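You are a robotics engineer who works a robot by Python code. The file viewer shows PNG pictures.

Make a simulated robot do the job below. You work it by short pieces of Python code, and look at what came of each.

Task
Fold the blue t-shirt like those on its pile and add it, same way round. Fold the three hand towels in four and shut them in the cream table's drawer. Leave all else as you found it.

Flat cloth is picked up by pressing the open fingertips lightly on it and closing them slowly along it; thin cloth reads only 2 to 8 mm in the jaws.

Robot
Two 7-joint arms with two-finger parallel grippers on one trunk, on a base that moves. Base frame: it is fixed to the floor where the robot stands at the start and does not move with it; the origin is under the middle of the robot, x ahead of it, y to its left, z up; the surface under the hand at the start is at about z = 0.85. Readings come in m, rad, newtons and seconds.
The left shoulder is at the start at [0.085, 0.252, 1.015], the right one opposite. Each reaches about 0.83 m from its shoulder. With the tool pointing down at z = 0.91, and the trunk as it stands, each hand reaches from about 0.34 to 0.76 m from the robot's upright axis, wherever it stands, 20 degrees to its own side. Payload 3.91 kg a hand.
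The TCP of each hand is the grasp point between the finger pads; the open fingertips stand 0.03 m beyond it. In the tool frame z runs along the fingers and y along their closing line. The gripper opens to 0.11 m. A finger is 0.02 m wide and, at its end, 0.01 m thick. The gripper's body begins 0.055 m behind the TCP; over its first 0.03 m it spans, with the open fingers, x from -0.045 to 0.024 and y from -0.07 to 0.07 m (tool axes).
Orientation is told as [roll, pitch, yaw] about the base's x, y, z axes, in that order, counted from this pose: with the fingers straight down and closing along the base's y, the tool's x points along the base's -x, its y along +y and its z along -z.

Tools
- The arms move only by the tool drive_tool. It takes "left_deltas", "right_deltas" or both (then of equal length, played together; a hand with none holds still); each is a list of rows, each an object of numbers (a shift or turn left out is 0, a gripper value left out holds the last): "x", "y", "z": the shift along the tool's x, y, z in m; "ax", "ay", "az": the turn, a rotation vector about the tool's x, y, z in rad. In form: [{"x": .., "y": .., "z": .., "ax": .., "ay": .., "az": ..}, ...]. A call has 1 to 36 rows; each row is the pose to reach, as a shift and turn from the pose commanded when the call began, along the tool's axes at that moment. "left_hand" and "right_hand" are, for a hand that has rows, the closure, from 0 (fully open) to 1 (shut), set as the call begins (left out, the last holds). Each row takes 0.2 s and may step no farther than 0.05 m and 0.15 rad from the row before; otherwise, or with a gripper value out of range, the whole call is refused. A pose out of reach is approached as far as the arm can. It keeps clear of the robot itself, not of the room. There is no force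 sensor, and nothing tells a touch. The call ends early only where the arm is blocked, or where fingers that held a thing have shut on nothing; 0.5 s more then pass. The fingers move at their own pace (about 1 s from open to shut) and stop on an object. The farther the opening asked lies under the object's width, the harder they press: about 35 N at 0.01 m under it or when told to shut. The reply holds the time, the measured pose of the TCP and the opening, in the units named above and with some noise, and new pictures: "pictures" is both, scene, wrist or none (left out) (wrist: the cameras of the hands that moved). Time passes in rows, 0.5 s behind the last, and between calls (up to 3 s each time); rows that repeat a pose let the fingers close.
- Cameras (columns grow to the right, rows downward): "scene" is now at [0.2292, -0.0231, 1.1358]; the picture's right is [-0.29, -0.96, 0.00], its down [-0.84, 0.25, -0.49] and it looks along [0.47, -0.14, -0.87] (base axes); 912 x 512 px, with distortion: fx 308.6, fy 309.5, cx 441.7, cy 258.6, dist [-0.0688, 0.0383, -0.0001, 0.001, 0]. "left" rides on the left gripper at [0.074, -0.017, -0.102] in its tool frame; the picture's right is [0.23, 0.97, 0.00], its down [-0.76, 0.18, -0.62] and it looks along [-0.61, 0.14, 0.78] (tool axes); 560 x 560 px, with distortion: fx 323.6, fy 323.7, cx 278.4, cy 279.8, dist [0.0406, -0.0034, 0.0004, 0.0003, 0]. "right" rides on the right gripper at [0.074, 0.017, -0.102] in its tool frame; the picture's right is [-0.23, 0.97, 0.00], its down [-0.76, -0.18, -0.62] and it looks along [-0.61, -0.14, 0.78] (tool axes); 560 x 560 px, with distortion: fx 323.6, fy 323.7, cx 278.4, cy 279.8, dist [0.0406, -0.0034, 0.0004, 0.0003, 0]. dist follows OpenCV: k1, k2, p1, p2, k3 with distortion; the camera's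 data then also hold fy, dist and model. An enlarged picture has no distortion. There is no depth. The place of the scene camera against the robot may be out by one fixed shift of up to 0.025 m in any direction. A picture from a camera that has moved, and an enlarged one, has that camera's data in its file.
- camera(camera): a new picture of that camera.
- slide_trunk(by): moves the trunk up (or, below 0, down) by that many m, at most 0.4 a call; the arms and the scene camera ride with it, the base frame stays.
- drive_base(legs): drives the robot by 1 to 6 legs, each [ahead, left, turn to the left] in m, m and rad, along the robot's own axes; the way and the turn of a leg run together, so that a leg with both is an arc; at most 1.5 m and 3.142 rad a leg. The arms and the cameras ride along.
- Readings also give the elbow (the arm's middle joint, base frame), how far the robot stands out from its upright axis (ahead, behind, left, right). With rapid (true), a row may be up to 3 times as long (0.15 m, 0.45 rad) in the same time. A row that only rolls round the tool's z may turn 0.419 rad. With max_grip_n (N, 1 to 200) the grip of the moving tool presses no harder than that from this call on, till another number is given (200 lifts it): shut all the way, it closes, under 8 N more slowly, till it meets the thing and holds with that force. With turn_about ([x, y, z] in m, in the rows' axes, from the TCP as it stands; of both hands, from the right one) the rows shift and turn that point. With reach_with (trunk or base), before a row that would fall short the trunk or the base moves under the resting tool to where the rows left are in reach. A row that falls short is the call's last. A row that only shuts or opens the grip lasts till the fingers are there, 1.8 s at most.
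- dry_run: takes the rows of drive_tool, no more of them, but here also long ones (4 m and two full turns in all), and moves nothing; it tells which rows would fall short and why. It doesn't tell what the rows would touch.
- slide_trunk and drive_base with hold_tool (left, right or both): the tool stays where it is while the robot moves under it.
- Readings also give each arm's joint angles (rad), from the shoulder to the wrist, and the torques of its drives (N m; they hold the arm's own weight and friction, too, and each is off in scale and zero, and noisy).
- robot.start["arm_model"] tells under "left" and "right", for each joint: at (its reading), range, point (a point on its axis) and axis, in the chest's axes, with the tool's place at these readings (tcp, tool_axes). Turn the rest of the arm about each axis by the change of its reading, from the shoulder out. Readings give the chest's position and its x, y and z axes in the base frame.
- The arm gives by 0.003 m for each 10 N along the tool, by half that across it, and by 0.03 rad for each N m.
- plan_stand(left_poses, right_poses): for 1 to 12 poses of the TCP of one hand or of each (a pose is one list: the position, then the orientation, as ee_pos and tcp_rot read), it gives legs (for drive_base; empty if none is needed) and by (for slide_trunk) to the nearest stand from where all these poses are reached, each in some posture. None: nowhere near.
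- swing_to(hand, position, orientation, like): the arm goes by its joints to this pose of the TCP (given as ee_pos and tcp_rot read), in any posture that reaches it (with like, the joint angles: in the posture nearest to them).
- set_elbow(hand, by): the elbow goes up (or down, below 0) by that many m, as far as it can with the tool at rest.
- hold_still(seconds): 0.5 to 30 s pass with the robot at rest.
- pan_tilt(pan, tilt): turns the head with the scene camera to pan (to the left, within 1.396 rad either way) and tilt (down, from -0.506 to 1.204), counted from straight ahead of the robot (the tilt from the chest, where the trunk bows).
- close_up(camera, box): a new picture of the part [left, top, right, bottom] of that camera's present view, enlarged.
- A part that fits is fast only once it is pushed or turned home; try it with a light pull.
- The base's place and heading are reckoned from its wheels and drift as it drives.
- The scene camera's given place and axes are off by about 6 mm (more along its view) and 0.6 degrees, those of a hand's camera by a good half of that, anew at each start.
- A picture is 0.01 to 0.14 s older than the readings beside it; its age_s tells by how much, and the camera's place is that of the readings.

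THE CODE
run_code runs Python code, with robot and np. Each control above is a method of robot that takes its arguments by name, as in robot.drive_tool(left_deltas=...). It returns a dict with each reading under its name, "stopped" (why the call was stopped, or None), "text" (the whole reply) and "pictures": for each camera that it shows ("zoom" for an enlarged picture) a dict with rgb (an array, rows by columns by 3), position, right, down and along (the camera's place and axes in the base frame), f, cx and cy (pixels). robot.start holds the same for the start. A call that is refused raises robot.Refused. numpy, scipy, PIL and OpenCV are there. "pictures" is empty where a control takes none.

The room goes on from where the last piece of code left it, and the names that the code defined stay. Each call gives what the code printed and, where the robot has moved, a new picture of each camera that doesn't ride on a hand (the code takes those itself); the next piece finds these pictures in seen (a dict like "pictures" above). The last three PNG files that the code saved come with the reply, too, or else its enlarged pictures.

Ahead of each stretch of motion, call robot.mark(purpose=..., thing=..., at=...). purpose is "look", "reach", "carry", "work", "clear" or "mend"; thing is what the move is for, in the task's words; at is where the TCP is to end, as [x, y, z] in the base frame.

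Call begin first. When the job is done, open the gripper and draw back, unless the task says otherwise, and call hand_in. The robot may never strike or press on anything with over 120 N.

Request:
begin()

```text
The code runs in /workdir/runs/start0.
t: 0.0
left_ee_pos: [0.4792, 0.1841, 0.9941]
left_tcp_rot: [0.003, 0.007, 0.0]
left_finger_gap: 0.1099
left_joint angles: [2.634, 0.716, -1.637, 1.841, -1.173, 1.707, -2.0]
left_joint torques: [12.42, -0.91, 6.07, -3.07, 0.08, -0.04, -0.07]
left_elbow: [0.3289, 0.448, 1.1329]
right_ee_pos: [0.4516, -0.2467, 0.9838]
right_tcp_rot: [-0.004, -0.005, -0.004]
right_finger_gap: 0.1099
right_joint angles: [0.058, 2.388, 0.784, 1.993, 2.204, -1.349, 0.881]
right_joint torques: [9.46, 3.6, 9.36, -3.29, -0.15, -0.02, 0.09]
right_elbow: [0.238, -0.464, 1.223]
trunk travel left (down, up): [-0.275, 0.239]
robot x, y, heading: [-0.0004, -0.0009, 0.001]
stands out: [0.53, 0.32, 0.51, 0.55]
chest position: [0.0685, -0.0001, 1.0269]
chest axes: [[0.8202, 0.0, -0.5721], [0.0, 1.0, 0.0], [0.5721, 0.0, 0.8202]]
head pan, tilt: [-0.291, 1.061]
at 0 s; pictures: scene
```

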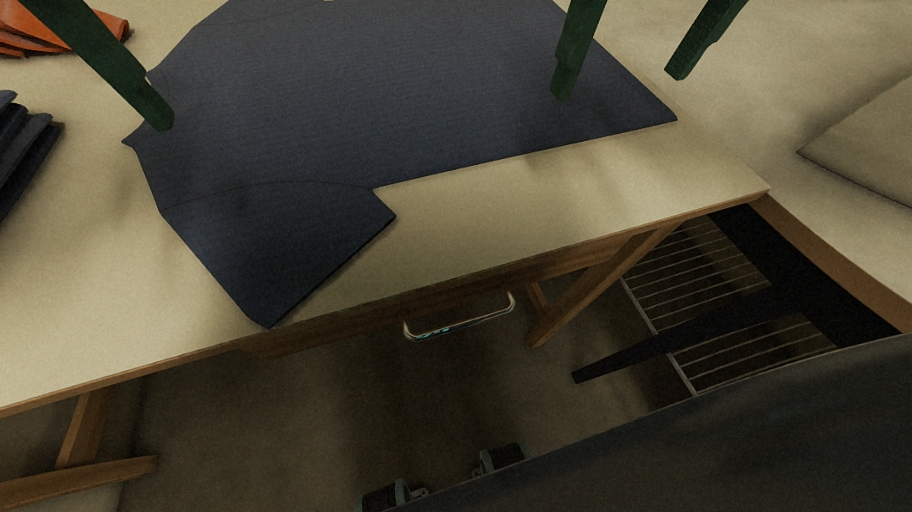

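```python
import json
s=robot.start
print(s.keys())
print(s['text'])
print(s['arm_model'])
for k,v in s['pictures'].items():
    print(k,{a:b for a,b in v.items() if a!='rgb'})
from PIL import Image
r=robot.camera(camera='left'); Image.fromarray(r['pictures']['left']['rgb']).save('l.png')
r=robot.camera(camera='right'); Image.fromarray(r['pictures']['right']['rgb']).save('r.png')
print({a:b for a,b in r.items() if a!='pictures'})
```

```text
dict_keys(['stopped', 'text', 't', 'left_ee_pos', 'left_tcp_rot', 'left_finger_gap', 'left_joint angles', 'left_joint torques', 'left_elbow', 'right_ee_pos', 'right_tcp_rot', 'right_finger_gap', 'right_joint angles', 'right_joint torques', 'right_elbow', 'trunk travel left (down, up)', 'robot x, y, heading', 'stands out', 'chest position', 'chest axes', 'head pan, tilt', 'pictures', 'arm_model'])
t: 0.0
left_ee_pos: [0.4792, 0.1841, 0.9941]
left_tcp_rot: [0.003, 0.007, 0.0]
left_finger_gap: 0.1099
left_joint angles: [2.634, 0.716, -1.637, 1.841, -1.173, 1.707, -2.0]
left_joint torques: [12.42, -0.91, 6.07, -3.07, 0.08, -0.04, -0.07]
left_elbow: [0.3289, 0.448, 1.1329]
right_ee_pos: [0.4516, -0.2467, 0.9838]
right_tcp_rot: [-0.004, -0.005, -0.004]
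right_finger_gap: 0.1099
right_joint angles: [0.058, 2.388, 0.784, 1.993, 2.204, -1.349, 0.881]
right_joint torques: [9.46, 3.6, 9.36, -3.29, -0.15, -0.02, 0.09]
right_elbow: [0.238, -0.464, 1.223]
trunk travel left (down, up): [-0.275, 0.239]
robot x, y, heading: [-0.0004, -0.0009, 0.001]
stands out: [0.53, 0.32, 0.51, 0.55]
chest position: [0.0685, -0.0001, 1.0269]
chest axes: [[0.8202, 0.0, -0.5721], [0.0, 1.0, 0.0], [0.5721, 0.0, 0.8202]]
head pan, tilt: [-0.291, 1.061]
{'left': {'at': [2.63388, 0.71489, -1.6366, 1.84185, -1.17304, 1.70763, -1.99962], 'range': [[-1.15192, 2.96706], [-0.40143, 2.56563], [-2.56563, 2.56563], [0.03491, 2.51327], [-2.86234, 2.86234], [-2.00713, 2.00713], [-3.00197, 3.00197]], 'point': [[0.02, 0.182, 0.0], [0.02, 0.252, 0.0], [0.0567, 0.3175, 0.0659], [0.1535, 0.4476, 0.2358], [0.193, 0.3719, 0.2929], [0.2481, 0.1835, 0.3647], [0.2792, 0.1837, 0.3194]], 'axis': [[0.0, -1.0, 0.0], [-0.8738, 0.0, 0.4862], [-0.3671, -0.6556, -0.6599], [0.851, 0.0497, -0.5229], [-0.2636, 0.9015, -0.3433], [0.7485, 0.4157, 0.5167], [-0.5668, -0.0034, 0.8238]], 'slides': [False, False, False, False, False, False, False], 'tcp': [0.3558, 0.1842, 0.2081], 'tool_axes': [[-0.8238, 0.0001, -0.5668], [-0.0018, 1.0, 0.0029], [0.5668, 0.0034, -0.8238]]}, 'right': {'at': [0.05707, 2.38796, 0.784, 1.99282, 2.2047, -1.35001, 0.88122], 'range': [[-1.15192, 2.96706], [-0.40143, 2.56563], [-2.56563, 2.56563], [0.03491, 2.51327], [-2.86234, 2.86234], [-2.00713, 2.00713], [-3.00197, 3.00197]], 'point': [[0.02, -0.182, 0.0], [0.02, -0.252, 0.0], [0.0158, -0.3203, 0.0727], [0.0265, -0.4643, 0.258], [0.0963, -0.403, 0.3019], [0.2294, -0.2463, 0.3392], [0.2611, -0.2465, 0.2943]], 'axis': [[0.0, -1.0, 0.0], [-0.9984, 0.0, -0.0571], [-0.0416, -0.6843, 0.728], [-0.7326, 0.5163, 0.4435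], [0.6368, 0.75, 0.1788], [0.6276, -0.6389, 0.4449], [0.5765, -0.0027, -0.8171]], 'slides': [False, False, False, False, False, False, False], 'tcp': [0.3389, -0.2468, 0.184], 'tool_axes': [[-0.8171, 0.0035, -0.5765], [0.0044, 1.0, -0.0002], [0.5765, -0.0027, -0.8171]]}}
scene {'position': array([ 0.2292, -0.0231,  1.1358]), 'right': array([-0.2869, -0.958 ,  0.    ]), 'down': array([-0.8363,  0.2505, -0.4877]), 'along': array([ 0.4672, -0.1399, -0.873 ]), 'f': 308.6, 'cx': 441.7, 'cy': 258.6, 'fy': 309.5, 'dist': array([-0.0688,  0.0383, -0.0001,  0.001 ,  0.    ]), 'model': 'radial', 'age_s': 0.036}
right {'position': array([ 0.3774, -0.2294,  1.0865]), 'right': array([ 0.2321,  0.9726, -0.0017]), 'down': array([ 0.7568, -0.1796,  0.6285]), 'along': array([ 0.611 , -0.1471, -0.7779]), 'f': 323.6, 'cx': 278.4, 'cy': 279.8, 'fy': 323.7, 'dist': array([ 0.0406, -0.0034,  0.0004,  0.0003,  0.    ]), 'model': 'radial', 'age_s': 0.041}
left {'position': array([0.4055, 0.1661, 1.0972]), 'right': array([-0.2257,  0.9742,  0.0041]), 'down': array([0.7654, 0.1746, 0.6194]), 'along': array([ 0.6027,  0.143 , -0.785 ]), 'f': 323.6, 'cx': 278.4, 'cy': 279.8, 'fy': 323.7, 'dist': array([ 0.0406, -0.0034,  0.0004,  0.0003,  0.    ]), 'model': 'radial', 'age_s': 0.049}
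{'stopped': None, 'text': 'taken', 'taken': ''}
at 0 s; pictures: l.png, r.png
```

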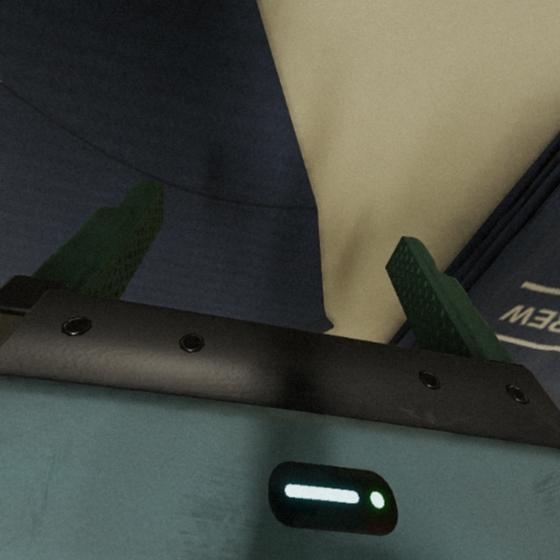

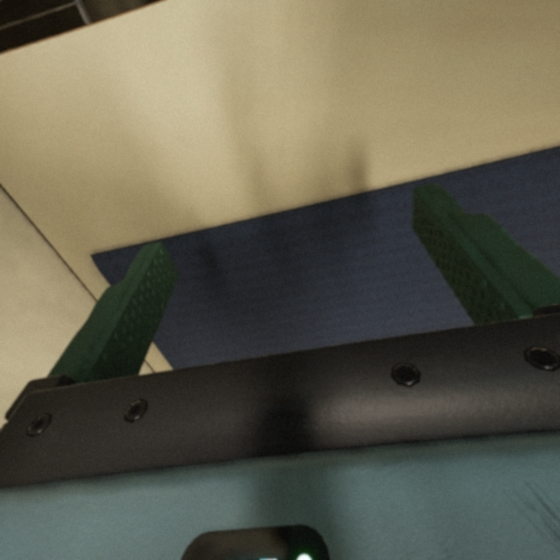

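```python
import cv2, pickle
from scipy.spatial.transform import Rotation as Rot
PICS={}
def keep(name,p,save=True):
    PICS[name]=p
    if save: Image.fromarray(p['rgb']).save(name+'.png')
    return p
keep('s0',s['pictures']['scene'],False)
robot.mark(purpose='look',thing='blue t-shirt, its pile and the hand towels',at=[0.4792,0.1841,0.9941])
r=robot.pan_tilt(pan=0.0,tilt=0.45); keep('s1',r['pictures']['scene']); print(r['text'])
r=robot.pan_tilt(pan=0.8,tilt=0.45); keep('s2',r['pictures']['scene']); print(r['text'])
```

```text
t: 1.4
left_ee_pos: [0.4792, 0.1841, 0.9941]
left_tcp_rot: [0.003, 0.007, 0.0]
left_finger_gap: 0.1099
left_joint angles: [2.634, 0.716, -1.637, 1.841, -1.173, 1.707, -2.0]
left_joint torques: [12.4, -0.97, 6.24, -3.27, 0.12, -0.06, -0.01]
left_elbow: [0.3289, 0.448, 1.1329]
right_ee_pos: [0.4516, -0.2467, 0.9838]
right_tcp_rot: [-0.004, -0.005, -0.004]
right_finger_gap: 0.1099
right_joint angles: [0.058, 2.388, 0.784, 1.993, 2.204, -1.349, 0.881]
right_joint torques: [9.55, 3.59, 9.4, -3.3, -0.18, -0.03, 0.07]
right_elbow: [0.238, -0.464, 1.223]
trunk travel left (down, up): [-0.275, 0.239]
robot x, y, heading: [-0.0004, -0.0009, 0.001]
stands out: [0.53, 0.32, 0.51, 0.55]
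chest position: [0.0684, -0.0001, 1.0269]
chest axes: [[0.8202, 0.0, -0.5721], [0.0, 1.0, 0.0], [0.5721, 0.0, 0.8202]]
head pan, tilt: [-0.002, 0.452]
t: 2.9
left_ee_pos: [0.4792, 0.1841, 0.9941]
left_tcp_rot: [0.003, 0.007, 0.0]
left_finger_gap: 0.1099
left_joint angles: [2.634, 0.716, -1.637, 1.841, -1.173, 1.707, -2.0]
left_joint torques: [12.33, -0.63, 6.0, -3.42, 0.15, -0.05, -0.11]
left_elbow: [0.3289, 0.448, 1.1329]
right_ee_pos: [0.4516, -0.2467, 0.9838]
right_tcp_rot: [-0.004, -0.005, -0.004]
right_finger_gap: 0.1099
right_joint angles: [0.058, 2.388, 0.784, 1.993, 2.204, -1.349, 0.881]
right_joint torques: [9.3, 3.66, 9.41, -3.29, -0.17, -0.01, 0.08]
right_elbow: [0.238, -0.464, 1.223]
trunk travel left (down, up): [-0.275, 0.239]
robot x, y, heading: [-0.0004, -0.0009, 0.001]
stands out: [0.53, 0.32, 0.51, 0.55]
chest position: [0.0684, -0.0001, 1.0269]
chest axes: [[0.8202, 0.0, -0.5721], [0.0, 1.0, 0.0], [0.5721, 0.0, 0.8202]]
head pan, tilt: [0.798, 0.45]
at 3 s; pictures: scene, s1.png, s2.png
```

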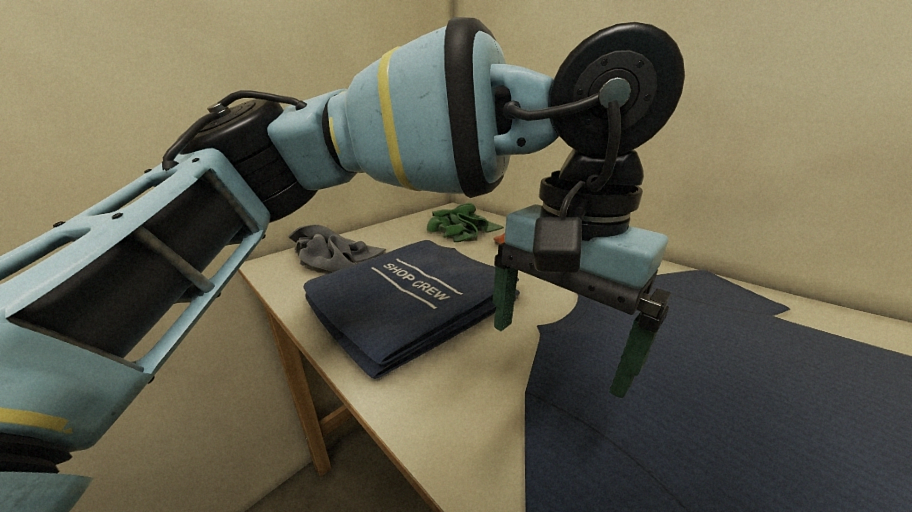

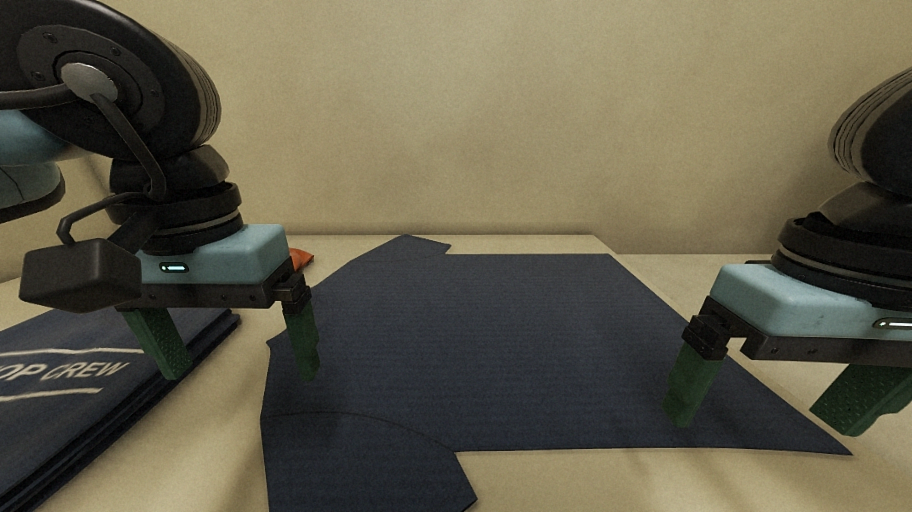

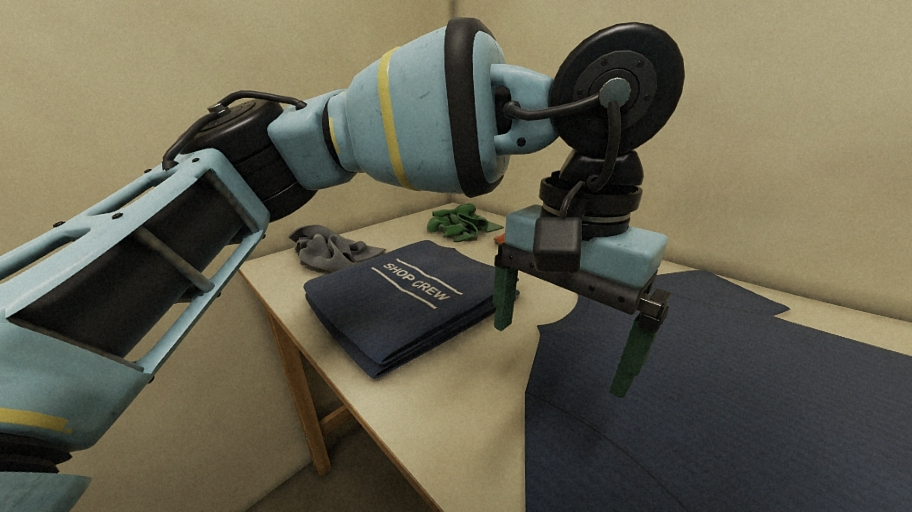

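```python
r=robot.close_up(camera='scene',box=[270,170,570,390]); keep('z1',r['pictures']['zoom']); print({a:b for a,b in r['pictures']['zoom'].items() if a!='rgb'}, r['pictures']['zoom']['rgb'].shape)
r=robot.close_up(camera='scene',box=[280,190,400,280]); keep('z2',r['pictures']['zoom'])
r=robot.close_up(camera='scene',box=[410,185,520,260]); keep('z3',r['pictures']['zoom'])
```

```text
{'position': array([0.2355, 0.0857, 1.1991]), 'right': array([ 0.7157, -0.6984,  0.    ]), 'down': array([-0.3036, -0.3111, -0.9006]), 'along': array([ 0.629 ,  0.6445, -0.4347]), 'f': 704.6, 'cx': 508.3, 'cy': 206.3, 'age_s': 0.036} (514, 912, 3)
at 3 s; pictures: z1.png, z2.png, z3.png
```

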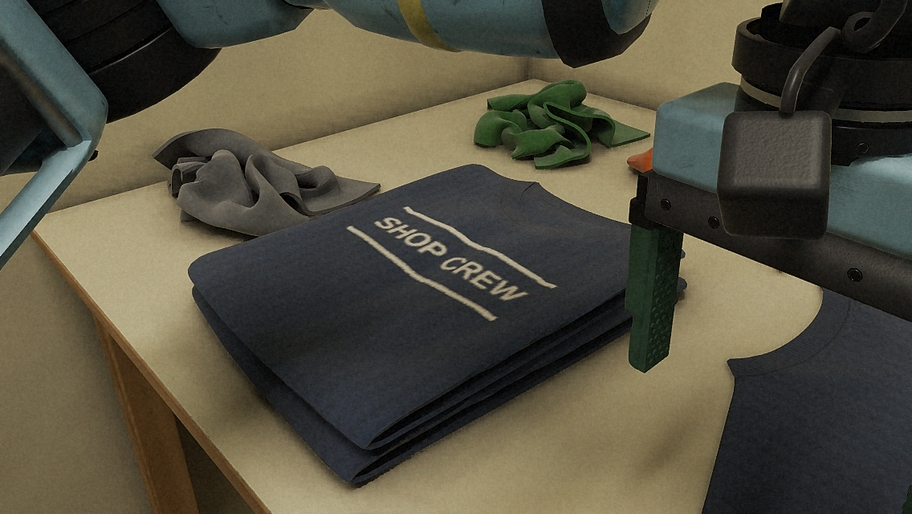

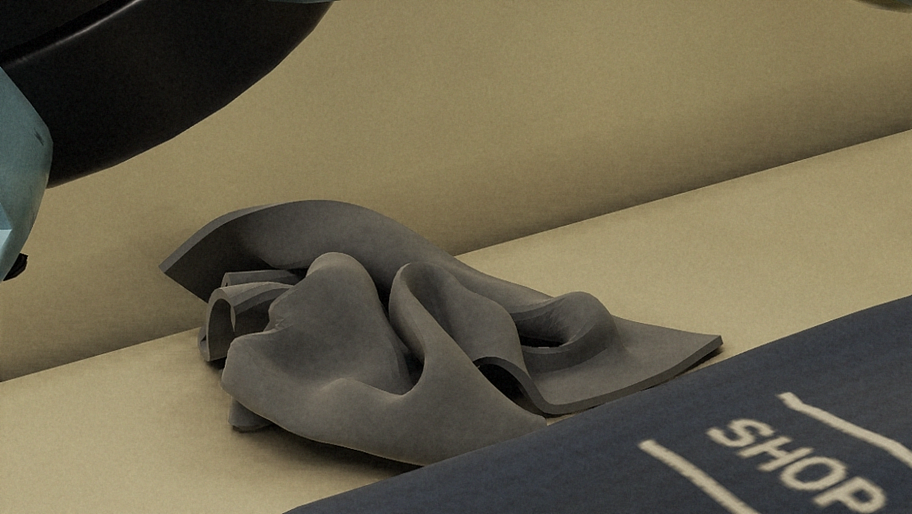

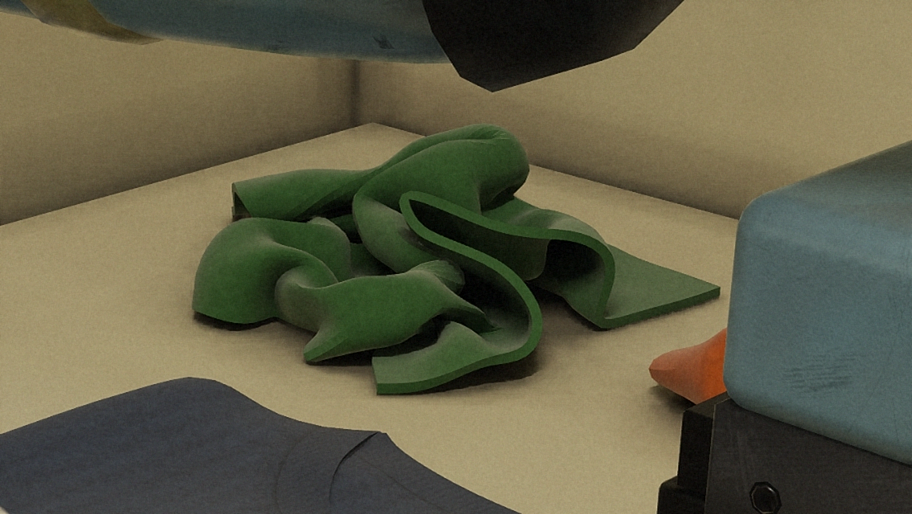

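```python
def cam_K(p):
    return np.array([[p['f'],0,p['cx']],[0,p.get('fy',p['f']),p['cy']],[0,0,1.]])
def cam_D(p): return np.array(p.get('dist',np.zeros(5)),float)
def cam_R(p): return np.array([p['right'],p['down'],p['along']],float)
def ray(p,uv):
    uv=np.array(uv,float).reshape(-1,1,2)
    n=cv2.undistortPointsIter(uv,cam_K(p),cam_D(p),None,None,(3,50,1e-9)).reshape(-1,2)
    d=np.c_[n,np.ones(len(n))]@cam_R(p)
    return d/np.linalg.norm(d,axis=1,keepdims=True)
def unp(p,uv,z=0.85):
    d=ray(p,uv); o=np.array(p['position'])
    t=(z-o[2])/d[:,2]
    return np.squeeze(o+d*t[:,None])
def proj(p,X):
    X=np.array(X,float).reshape(-1,3)
    c=(X-np.array(p['position']))@cam_R(p).T
    x=c[:,0]/c[:,2]; y=c[:,1]/c[:,2]; r2=x*x+y*y
    k1,k2,p1,p2,k3=cam_D(p)
    f=1+k1*r2+k2*r2*r2+k3*r2**3
    xd=x*f+2*p1*x*y+p2*(r2+2*x*x); yd=y*f+p1*(r2+2*y*y)+2*p2*x*y
    K=cam_K(p)
    uv=np.c_[xd*K[0,0]+K[0,2],yd*K[1,1]+K[1,2]]
    uv[c[:,2]<=0.01]=-1e4
    return uv
def tri(obs):
    A=np.zeros((3,3));b=np.zeros(3);L=[]
    for p,uv in obs:
        d=ray(p,uv)[0];o=np.array(p['position']);M=np.eye(3)-np.outer(d,d);A+=M;b+=M@o;L.append((M,o))
    X=np.linalg.solve(A,b)
    return X,[float(np.linalg.norm(M@(X-o))) for M,o in L]
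def top(p,xr=(0.25,1.15),yr=(-0.55,1.2),z=0.85,res=0.002,grid=0.1,gain=1.0,name=None,pts=None):
    # image: up = +x, left = +y
    xs=np.arange(xr[1],xr[0],-res); ys=np.arange(yr[1],yr[0],-res)
    X,Y=np.meshgrid(xs,ys,indexing='ij')
    uv=proj(p,np.c_[X.ravel(),Y.ravel(),np.full(X.size,z)]).astype(np.float32)
    im=cv2.remap(p['rgb'],uv[:,0].reshape(X.shape),uv[:,1].reshape(X.shape),cv2.INTER_CUBIC)
    if gain!=1: im=(255*(im/255.)**(1/gain)).astype(np.uint8)
    im=np.ascontiguousarray(im)
    if grid:
        ov=im.copy()
        for gx in np.arange(np.ceil(xr[0]/grid)*grid,xr[1],grid):
            v=int(round((xr[1]-gx)/res)); cv2.line(ov,(0,v),(im.shape[1],v),(0,255,255),1); cv2.putText(im,'%.2f'%gx,(2,v-2),0,0.4,(255,255,0),1);cv2.putText(ov,'%.2f'%gx,(2,v-2),0,0.4,(255,255,0),1)
        for gy in np.arange(np.ceil(yr[0]/grid)*grid,yr[1],grid):
            u=int(round((yr[1]-gy)/res)); cv2.line(ov,(u,0),(u,im.shape[0]),(0,255,255),1); cv2.putText(im,'%.2f'%gy,(u+2,12),0,0.4,(255,255,0),1);cv2.putText(ov,'%.2f'%gy,(u+2,12),0,0.4,(255,255,0),1)
        im=cv2.addWeighted(ov,0.25,im,0.75,0)
    if pts is not None:
        for q in pts:
            cv2.circle(im,(int(round((yr[1]-q[1])/res)),int(round((xr[1]-q[0])/res))),3,(255,0,0),1)
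    if name: Image.fromarray(im).save(name+'.png')
    return im
def brief(r):
    ks=['stopped','t','left_ee_pos','left_tcp_rot','left_finger_gap','right_ee_pos','right_tcp_rot','right_finger_gap','left_elbow','right_elbow','robot x, y, heading','trunk travel left (down, up)']
    print({k:(np.round(r[k],4).tolist() if isinstance(r.get(k),(list,np.ndarray)) else r.get(k)) for k in ks if k in r})
robot.mark(purpose='look',thing='blue t-shirt, its pile and the hand towels',at=[0.4792,0.1841,1.23])
r=robot.slide_trunk(by=0.235); print(r['text'])
r=robot.pan_tilt(pan=0.0,tilt=0.9); keep('s3',r['pictures']['scene']); LAST=r
print({a:b for a,b in r['pictures']['scene'].items() if a!='rgb'})
r=robot.camera(camera='left'); keep('l1',r['pictures']['left'])
r=robot.camera(camera='right'); keep('r1',r['pictures']['right'])
```

```text
t: 6.4
left_ee_pos: [0.4805, 0.1845, 1.2266]
left_tcp_rot: [0.003, 0.009, 0.002]
left_finger_gap: 0.1099
left_joint angles: [1.847, 0.567, -1.292, 1.518, -1.459, 1.936, -2.152]
left_joint torques: [15.5, 0.27, 5.96, -1.18, 0.19, -0.02, -0.1]
left_elbow: [0.298, 0.4068, 1.3071]
right_ee_pos: [0.4531, -0.2467, 1.2169]
right_tcp_rot: [-0.003, -0.007, -0.002]
right_finger_gap: 0.1099
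right_joint angles: [-0.531, 2.56, 0.71, 1.693, 2.274, -1.299, 0.686]
right_joint torques: [12.28, 2.47, 9.15, -3.28, -0.27, -0.08, 0.08]
right_elbow: [0.2021, -0.4181, 1.4699]
trunk travel left (down, up): [-0.51, 0.004]
robot x, y, heading: [-0.0002, -0.0009, 0.001]
stands out: [0.53, 0.28, 0.48, 0.5]
chest position: [-0.0132, 0.0002, 1.2602]
chest axes: [[0.9907, 0.0, -0.1363], [0.0, 1.0, -0.0001], [0.1363, 0.0001, 0.9907]]
head pan, tilt: [0.798, 0.45]
{'position': array([ 0.1083, -0.    ,  1.41  ]), 'right': array([-8.e-04, -1.e+00,  0.e+00]), 'down': array([-7.833e-01,  7.000e-04, -6.217e-01]), 'along': array([ 6.217e-01, -5.000e-04, -7.833e-01]), 'f': 308.6, 'cx': 441.7, 'cy': 258.6, 'fy': 309.5, 'dist': array([-0.0688,  0.0383, -0.0001,  0.001 ,  0.    ]), 'model': 'radial', 'age_s': 0.035}
at 8 s; pictures: scene, s3.png, l1.png, r1.png
```

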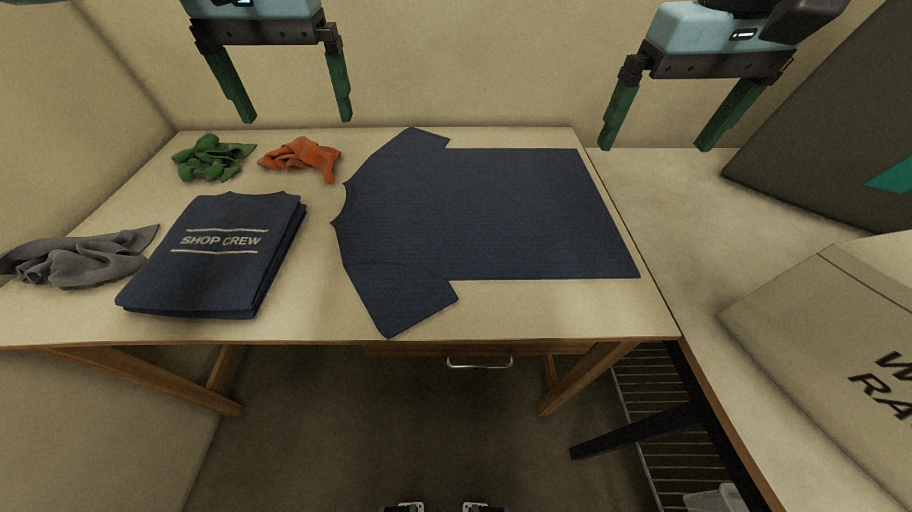

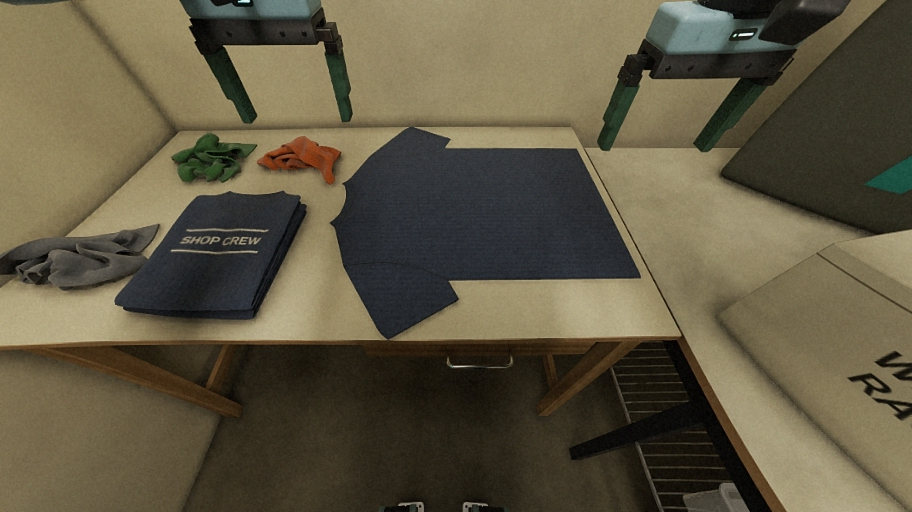

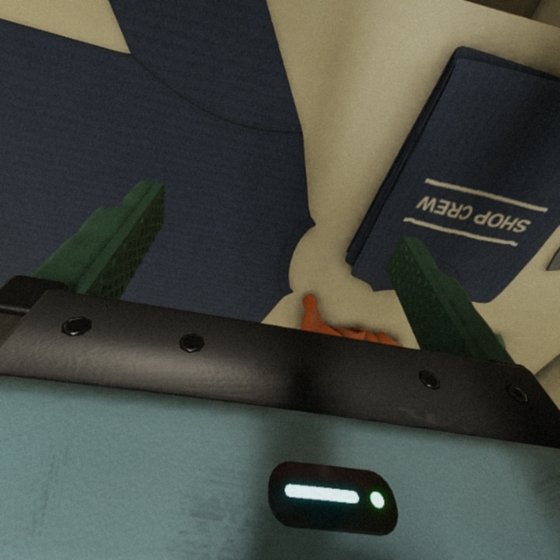

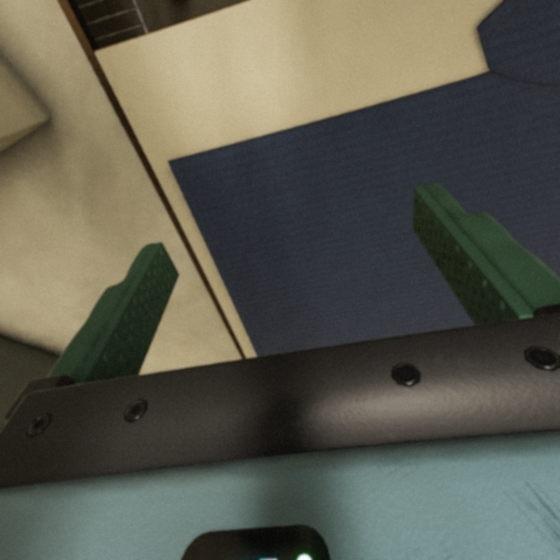

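```python
P=PICS
print('hem near',tri([(P['s3'],(640,277)),(P['s0'],(678,120)),(P['r1'],(170,161))]))
print('hem near',tri([(P['s3'],(640,277)),(P['s0'],(678,120))]))
print('armpit',tri([(P['s3'],(450,280)),(P['s0'],(373,188)),(P['r1'],(490,71)),(P['l1'],(130,54))]))
print('armpit',tri([(P['r1'],(490,71)),(P['l1'],(130,54))]))
print('collar near',tri([(P['s3'],(331,223)),(P['s0'],(121,141)),(P['l1'],(316,224))]))
print('sleeve',tri([(P['s3'],(388,339)),(P['s0'],(268,329))]))
print('table corner',tri([(P['s3'],(682,337)),(P['s0'],(771,190)),(P['r1'],(95,51))]))
for n,uv in dict(hem_near=(640,277),hem_far=(578,149),armpit_near=(450,280),armpit_far=(446,148),slv_near_a=(388,339),slv_near_b=(459,298),slv_far_a=(411,127),slv_far_b=(451,139),sh_near=(343,263),col_near=(331,223),col_far=(343,184),tab_nr=(682,337),tab_fr=(572,127),tab_fl=(178,131),tab_nl=(0,346)).items():
    print(n,unp(P['s3'],uv).round(3))
top(P['s3'],name='t3',gain=1.4,res=0.0015)
r=robot.close_up(camera='scene',box=[90,170,340,335]); keep('z4',r['pictures']['zoom'])
r=robot.close_up(camera='scene',box=[320,110,680,350]); keep('z5',r['pictures']['zoom'])
```

```text
hem near (array([ 0.47986674, -0.41448186,  0.88304059]), [0.007440924081095896, 0.006639630974110932, 0.013693240731844337])
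hem near (array([ 0.47970132, -0.4258696 ,  0.87746318]), [0.000520872414428777, 0.0005208724144286935])
armpit (array([ 0.48337592, -0.00836548,  0.86381975]), [0.009709102400565862, 0.009145075988158594, 0.006526898404173272, 0.015690893728654794])
armpit (array([0.4840547 , 0.00280469, 0.85399927]), [0.005621966321109461, 0.005621966321109483])
collar near (array([0.63588936, 0.27322322, 0.88134624]), [0.004869524820520572, 0.004565789152756228, 0.009396545132910824])
sleeve (array([0.34131994, 0.09765011, 0.88229074]), [0.00037819073426970714, 0.0003781907342697489])
table corner (array([ 0.35194528, -0.44827224,  0.87117314]), [0.00962906384154394, 0.005651940697639781, 0.015160073540554703])
hem_near [ 0.499 -0.448  0.85 ]
hem_far [ 1.013 -0.451  0.85 ]
armpit_near [ 0.493 -0.019  0.85 ]
armpit_far [ 1.013 -0.015  0.85 ]
slv_near_a [0.355 0.104 0.85 ]
slv_near_b [ 0.447 -0.037  0.85 ]
slv_far_a [1.15  0.109 0.85 ]
slv_far_b [ 1.069 -0.032  0.85 ]
sh_near [0.54  0.227 0.85 ]
col_near [0.67  0.285 0.85 ]
col_far [0.829 0.286 0.85 ]
tab_nr [ 0.355 -0.474  0.85 ]
tab_fr [ 1.156 -0.47   0.85 ]
tab_fl [1.141 0.954 0.85 ]
tab_nl [0.346 0.825 0.85 ]
at 8 s; pictures: t3.png, z4.png, z5.png
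```

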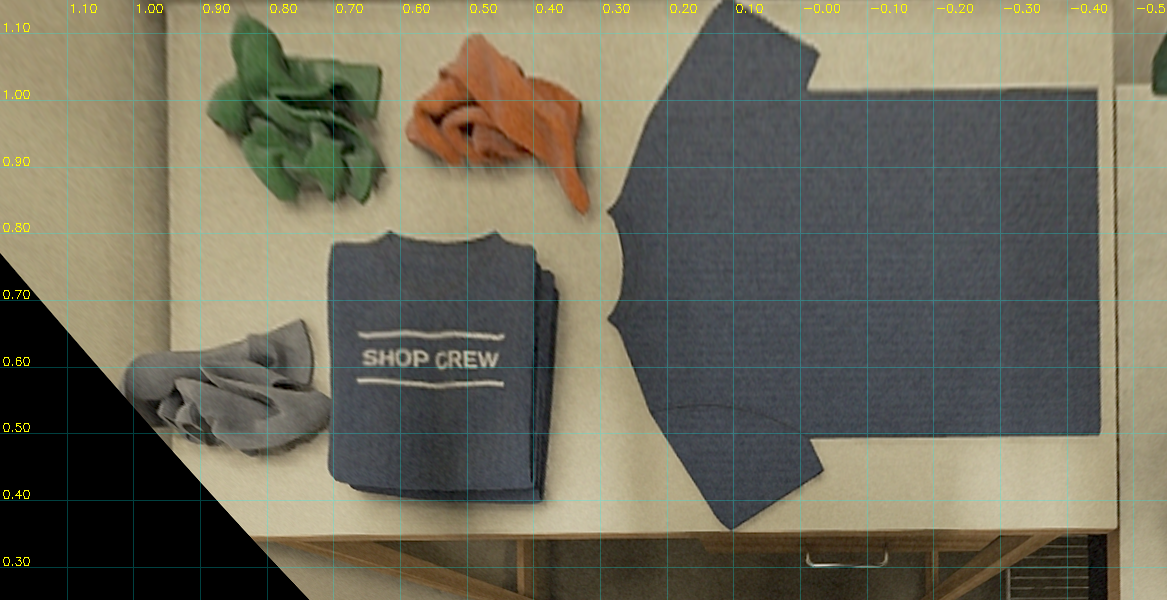

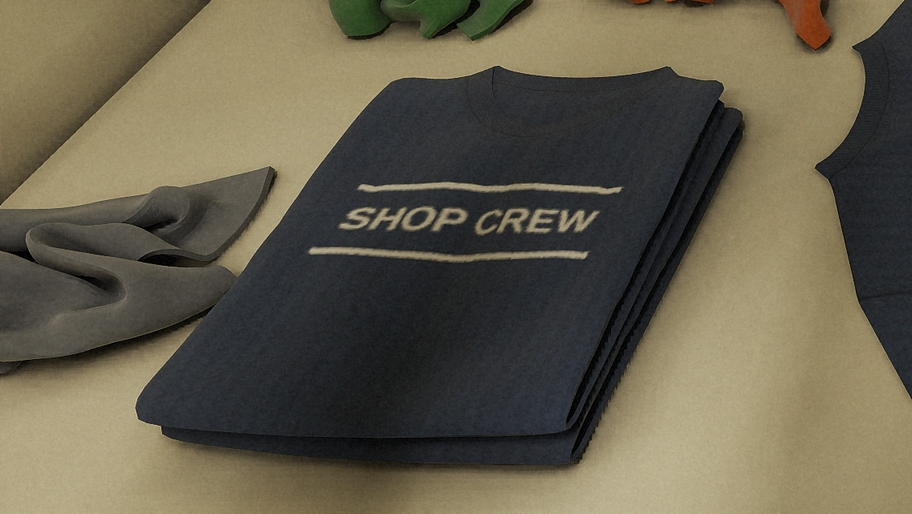

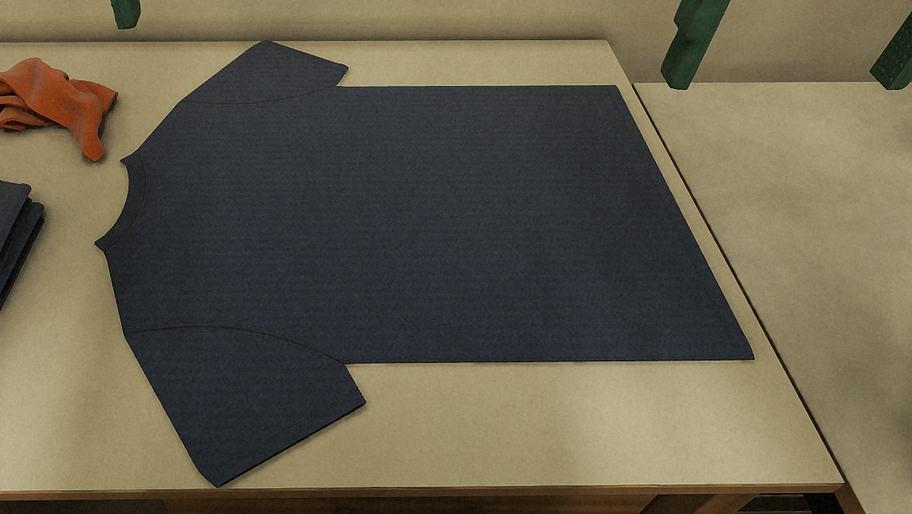

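```python
R0=np.diag([-1.,1,-1])
def Rtool(rpy): return Rot.from_euler('xyz',rpy).as_matrix()@R0
def rpy_of(R): return Rot.from_matrix(R@R0.T).as_euler('xyz')
def tips(r,h,gap=None):
    R=Rtool(r[h+'_tcp_rot']); p=np.array(r[h+'_ee_pos']); g=(r[h+'_finger_gap'] if gap is None else gap)/2
    return np.array([p+R@np.array([sx*0.01,sy*(g+t),0.03]) for sy in(1,-1) for t in (0,0.01) for sx in(1,-1)])
def zoom(box,name,cam='scene',pts=None,gain=1):
    z=robot.close_up(camera=cam,box=[int(b) for b in box])['pictures']['zoom']; PICS[name]=z
    show(z,name,pts,gain); return z
def show(z,name,pts=None,gain=1):
    im=z['rgb'].copy()
    if gain!=1: im=(255*(im/255.)**(1/gain)).astype(np.uint8)
    if pts is not None:
        for u in proj(z,pts): cv2.circle(im,(int(round(u[0])),int(round(u[1]))),3,(255,0,0),1)
    Image.fromarray(im).save(name+'.png')
T=np.r_[tips(LAST,'left'),tips(LAST,'right')]
zoom([210,70,380,150],'c1',pts=T,gain=1.3); zoom([570,90,740,180],'c2',pts=T,gain=1.3)
zoom([340,320,620,400],'c3',gain=1.6)
```

```text
at 8 s; pictures: c1.png, c2.png, c3.png
```

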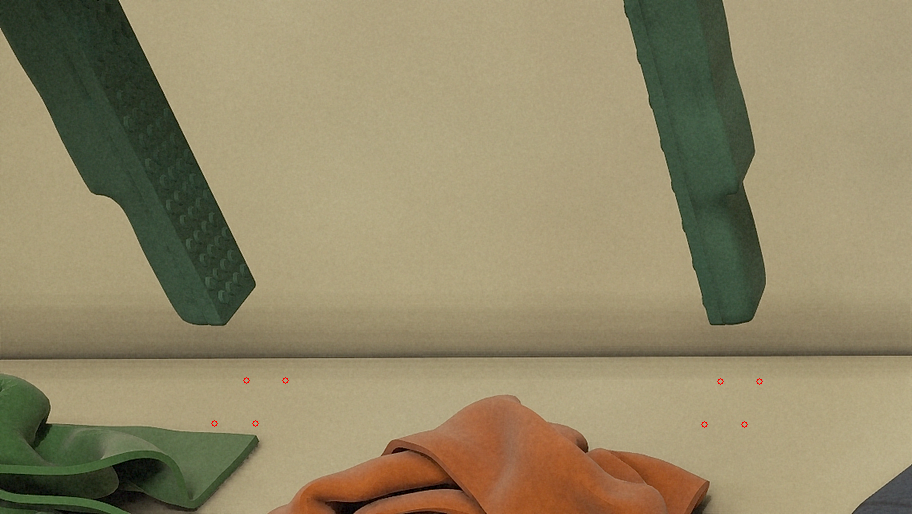

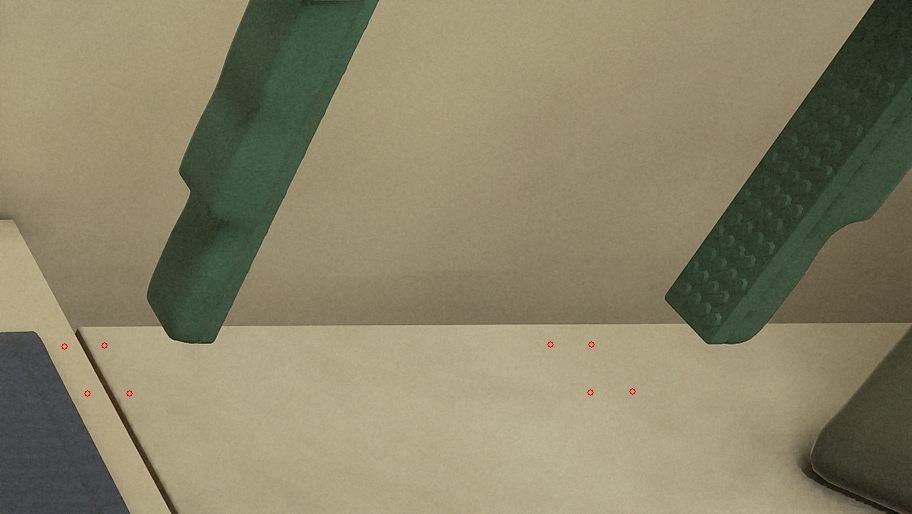

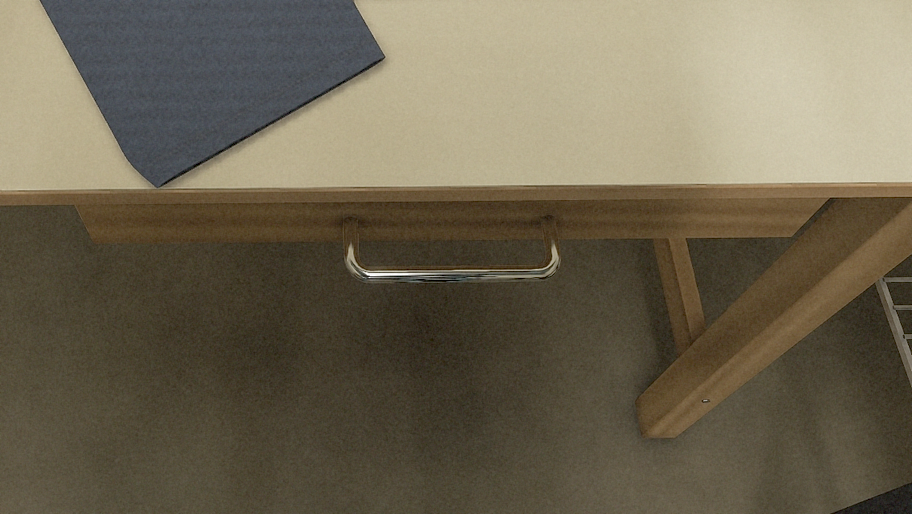

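```python
PICS['l0']=s['pictures']['left']; PICS['r0']=s['pictures']['right']
def crops(items,name,half=20,sc=6,cols=5,gain=1.5):
    tiles=[]
    for pn,(u,v) in items:
        im=PICS[pn]['rgb'] if isinstance(pn,str) else pn['rgb']
        n=2*half*sc
        M=np.array([[1/sc,0,u-half],[0,1/sc,v-half]],float)
        t=cv2.warpAffine(im,M,(n,n),flags=cv2.INTER_CUBIC|cv2.WARP_INVERSE_MAP)
        t=np.ascontiguousarray((255*(t/255.)**(1/gain)).astype(np.uint8))
        c=half*sc
        for a,b in(((c-14,c),(c-4,c)),((c+4,c),(c+14,c)),((c,c-14),(c,c-4)),((c,c+4),(c,c+14))): cv2.line(t,a,b,(255,0,0),1)
        cv2.putText(t,'%s %.0f,%.0f'%(pn if isinstance(pn,str) else '',u,v),(3,14),0,0.45,(255,255,0),1)
        tiles.append(t)
    while len(tiles)%cols: tiles.append(np.zeros_like(tiles[0]))
    Image.fromarray(np.vstack([np.hstack(tiles[i:i+cols]) for i in range(0,len(tiles),cols)])).save(name+'.png')
LM={'hem_near':[('s3',(640,277)),('s0',(678,120)),('s1',(853,454)),('r0',(92,255)),('r1',(170,161))],
'armpit':[('s3',(450,280)),('s0',(373,188)),('s1',(455,451)),('r1',(490,71)),('l1',(130,54))],
'col':[('s3',(331,223)),('s0',(121,141)),('s1',(266,342)),('s2',(537,326)),('l1',(316,224))],
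'slvb':[('s3',(459,298)),('s0',(397,216)),('s1',(478,499)),('r1',(477,30))],
'hem_far':[('s3',(578,149)),('s1',(608,253))],
'slvfb':[('s3',(451,139)),('s1',(451,244)),('s2',(790,309))],
'tabc':[('s3',(682,337)),('s0',(771,190)),('r1',(95,51))],
'tabfr':[('s3',(572,127)),('s1',(592,234))],}
crops([o for v in LM.values() for o in v],'lm',cols=6,half=16,sc=6)
crops([('s0',(165,128)),('s0',(561,98)),('s0',(680,78)),('s1',(176,378)),('s1',(313,380)),('s1',(680,426)),('s1',(850,434)),('s2',(500,329)),('s2',(617,396)),('l1',(158,183)),('l1',(405,238)),('r1',(158,245)),('r1',(420,186))],'ft',cols=5,half=25,sc=5,gain=2)
```

```text
at 8 s; pictures: lm.png, ft.png
```

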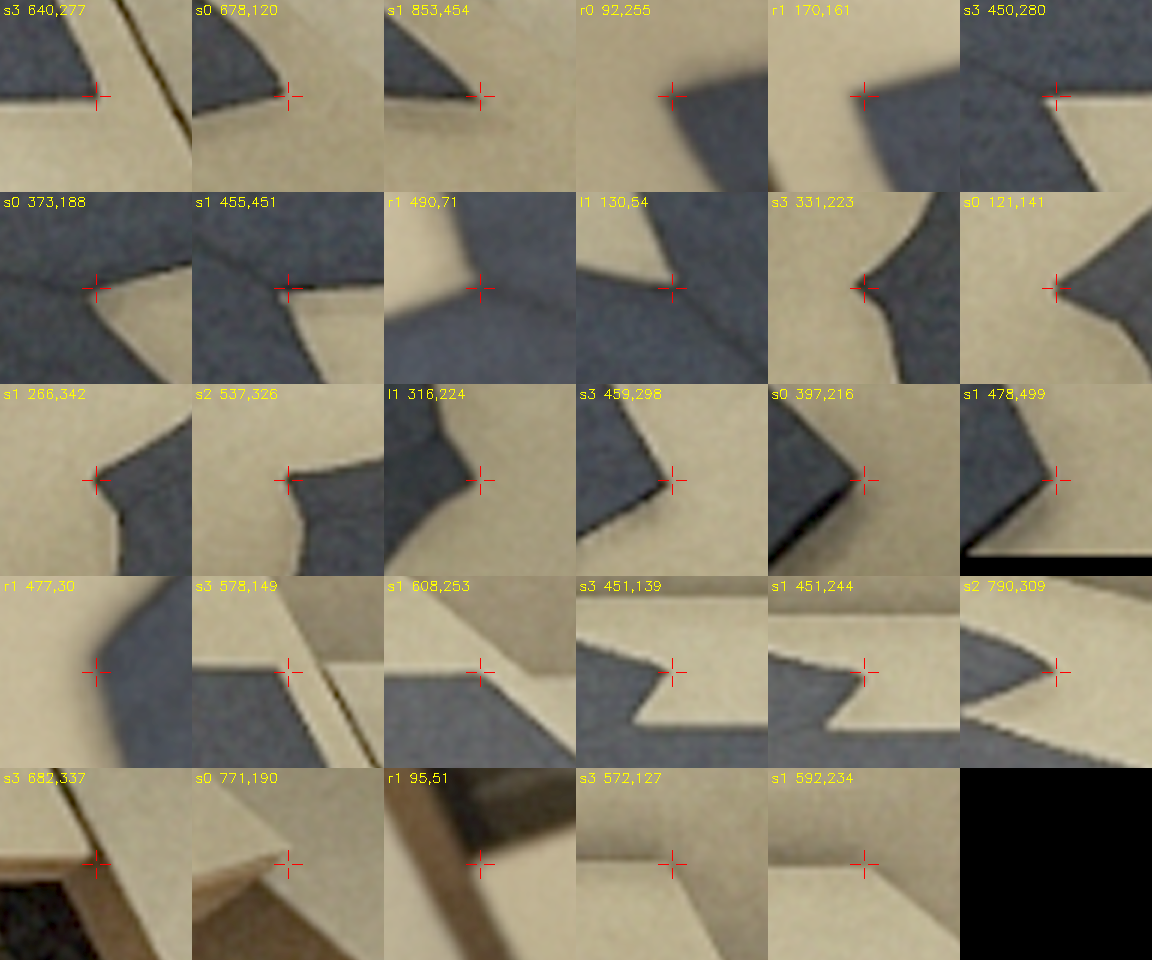

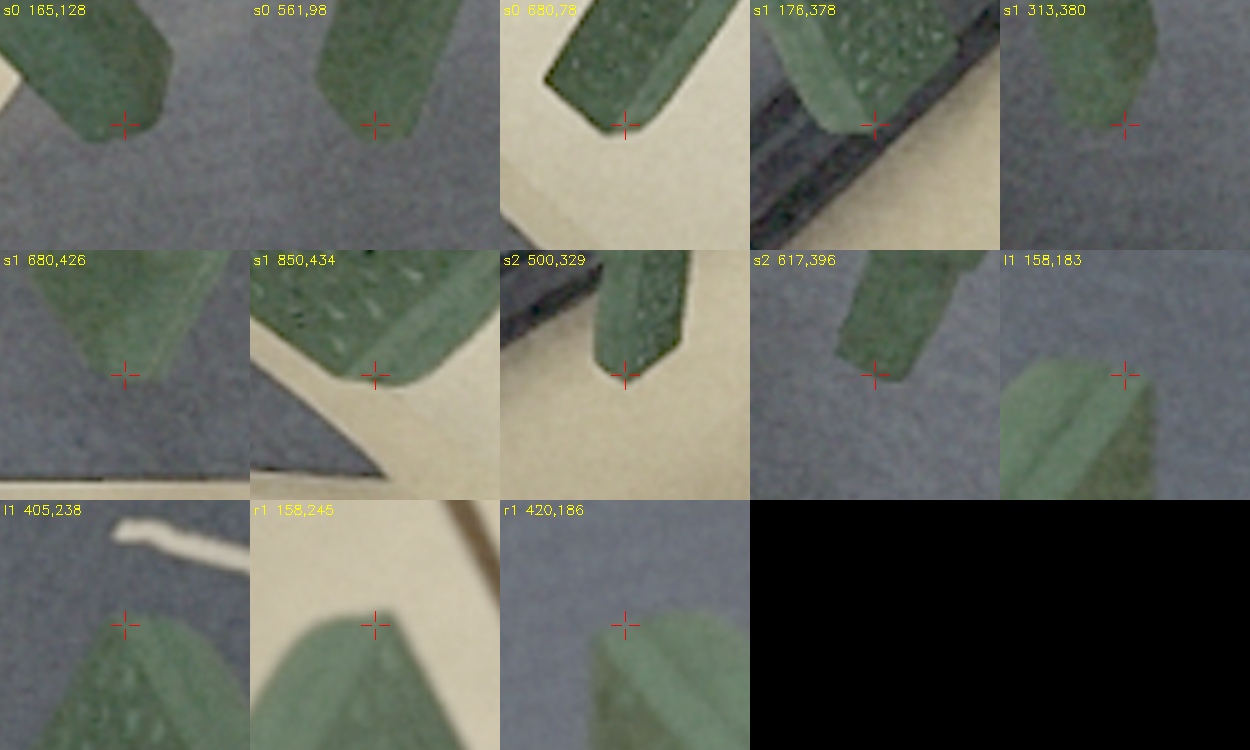

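```python
from scipy.optimize import least_squares
LM={'hem_near':[('s3',(640.3,277.3)),('s0',(677.7,120)),('s1',(853,454.5)),('r0',(91.3,254.7)),('r1',(169,161))],
'armpit':[('s3',(447.8,280)),('s0',(371.7,189)),('s1',(453.3,451.5)),('r1',(490,71.3)),('l1',(130.3,54.2))],
'col':[('s3',(329.7,223)),('s0',(120.7,141.2)),('s1',(265.5,341.5)),('s2',(536.5,325.5)),('l1',(315.6,224))],
'slvb':[('s3',(458.4,298.5)),('s0',(396.3,216)),('s1',(477.3,499)),('r1',(476,29))],
'hem_far':[('s3',(576.3,148.3)),('s1',(608,253.3))],
'slvfb':[('s3',(450.5,138.7)),('s1',(451,244.5)),('s2',(790,309))],
'tabfr':[('s3',(572,126.4)),('s1',(593,234.3))],}
TL0=tips(s,'left');TR0=tips(s,'right');TL1=tips(LAST,'left');TR1=tips(LAST,'right')
FT=[('c1',(226,325),'l',TL1[0]),('c1',(256,286),'l',TL1[1]),('c1',(709,325),'l',TL1[4]),
('c2',(214,344),'r',TR1[0]),('c2',(708,344),'r',TR1[4]),('c2',(665,298),'r',TR1[5]),
('s0',(158.5,131.5),'l',TL0[4]),('s0',(567,100.5),'r',TR0[0]),('s0',(676.5,80),'r',TR0[4]),('s0',(663.7,69),'r',TR0[5]),
('s1',(176.3,380),'l',TL0[0]),('s1',(193,362),'l',TL0[1]),('s1',(303,381),'l',TL0[4]),('s1',(687,427),'r',TR0[0]),('s1',(844,435),'r',TR0[4]),
('s2',(500.3,330.7),'l',TL0[0]),('s2',(511,322.3),'l',TL0[1]),('s2',(609.3,392),'l',TL0[4]),
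('l1',(163.5,183),'l',TL1[4]),('l1',(402.5,236),'l',TL1[0]),('r1',(161.5,242),'r',TR1[4]),('r1',(178.5,274),'r',TR1[5]),('r1',(414,188),'r',TR1[0])]
def corr(p,kind,x,head=0.0):
    q=dict(p); R=cam_R(p)
    if kind=='scene':
        c,s_=np.cos(head),np.sin(head); sh=np.array([c*x[0]-s_*x[1],s_*x[0]+c*x[1],x[2]])
        q['position']=np.array(p['position'])+sh+x[3:6]@R; rv=x[6:9]
    else:
        o=9 if kind=='left' else 15
        q['position']=np.array(p['position'])+x[o:o+3]@R; rv=x[o+3:o+6]
    Rn=Rot.from_rotvec(rv).as_matrix()@R
    q['right'],q['down'],q['along']=Rn
    return q
def kind(n): return {'l':'left','r':'right'}.get(n[0],'scene')
names=list(LM)
def res(x):
    out=[]
    zt=x[27]
    for i,n in enumerate(names):
        X=np.r_[x[28+2*i:30+2*i],zt+(0 if n.startswith('tab') else 0.003)]
        for pn,uv in LM[n]:
            k=kind(pn); q=corr(PICS[pn],k,x)
            if k!='scene': q['position']=q['position']+(x[21:24] if k=='left' else x[24:27])
            out+=list((proj(q,X)[0]-uv)/1.0)
    for pn,uv,h,X in FT:
        k=kind(pn); q=corr(PICS[pn],k,x)
        if k=='scene': X=X+(x[21:24] if h=='l' else x[24:27])
        out+=list((proj(q,X)[0]-uv)/(1.5*PICS[pn]['f']/310))
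    pr=np.array([.015]*3+[.004,.004,.008]+[.008]*3+([.003]*3+[.005]*3)*2+[.0025]*6)
    return np.r_[out,x[:27]/pr]
x0=np.r_[np.zeros(27),0.85,np.concatenate([unp(PICS[LM[n][0][0]],LM[n][0][1])[:2] for n in names])]
sol=least_squares(res,x0); CAL=sol.x
np.set_printoptions(precision=4,suppress=True,linewidth=160)
print(CAL[:9],CAL[9:15],CAL[15:21],CAL[21:27],'z',CAL[27]); print(dict(zip(names,CAL[28:].reshape(-1,2).round(4).tolist())))
print(np.round(sol.fun,1)); print(np.sqrt(np.diag(np.linalg.inv(sol.jac.T@sol.jac)))[:28])
```

```text
[ 0.0074  0.009  -0.0182  0.0012  0.0022  0.0064  0.0011  0.0004  0.0042] [-0.0012  0.0003 -0.0007  0.0009  0.005   0.0046] [-0.0019 -0.0029  0.0057 -0.0075  0.0054  0.0058] [ 0.0012 -0.002   0.0037 -0.0014  0.0018 -0.0032] z 0.8487703909205162
{'hem_near': [0.4899, -0.419], 'armpit': [0.4825, -0.0057], 'col': [0.6507, 0.2829], 'slvb': [0.4379, -0.0263], 'hem_far': [0.984, -0.4153], 'slvfb': [1.0317, -0.0196], 'tabfr': [1.1248, -0.4402]}
[-0.1  0.4 -0.1 -0.3 -0.1 -0.1  0.2  0.1 -0.8 -0.4  0.3  0.4 -1.6 -0.   0.2 -0.  -0.6 -0.2 -0.7  0.  -0.  -0.2  0.3  0.4 -0.1  0.2 -0.2 -0.2 -0.   0.4  0.2
  0.4  0.5 -0.2 -0.2 -0.4  0.3 -0.3  0.   0.2 -0.  -0.1  0.1  0.1  0.8  0.4 -0.3 -0.4 -0.1  0.2  0.1 -0.3  0.2 -0.4  0.7 -0.9  0.1 -0.  -0.2 -0.6 -0.5 -0.5
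 -0.8 -0.9 -0.3  0.4  1.5  0.3  0.4  0.6 -0.2 -0.1  0.  -0.5  0.4  0.1 -0.9  0.3  0.7  0.2 -0.2  0.3  0.4  0.5  0.5  0.6 -0.6  0.3  0.2  0.3  0.1 -0.5  0.2
 -0.7  1.   0.8 -0.7  0.2  0.5  0.6 -1.2  0.3  0.6  0.8  0.1  0.1  0.5 -0.4  0.1 -0.2  0.2  1.   0.9 -0.6 -1.   1.9 -1.5  1.1  1.2  0.5 -0.8  1.5 -0.6  0.7
 -1.3]
[0.0021 0.0024 0.0024 0.0017 0.0012 0.001  0.0022 0.0018 0.0013 0.0008 0.0008 0.0011 0.0035 0.0033 0.0034 0.0007 0.0007 0.0009 0.0033 0.0033 0.0026 0.0019
 0.0019 0.0019 0.0019 0.0019 0.0019 0.0023]
at 8 s; pictures: none, as the robot has not moved
```

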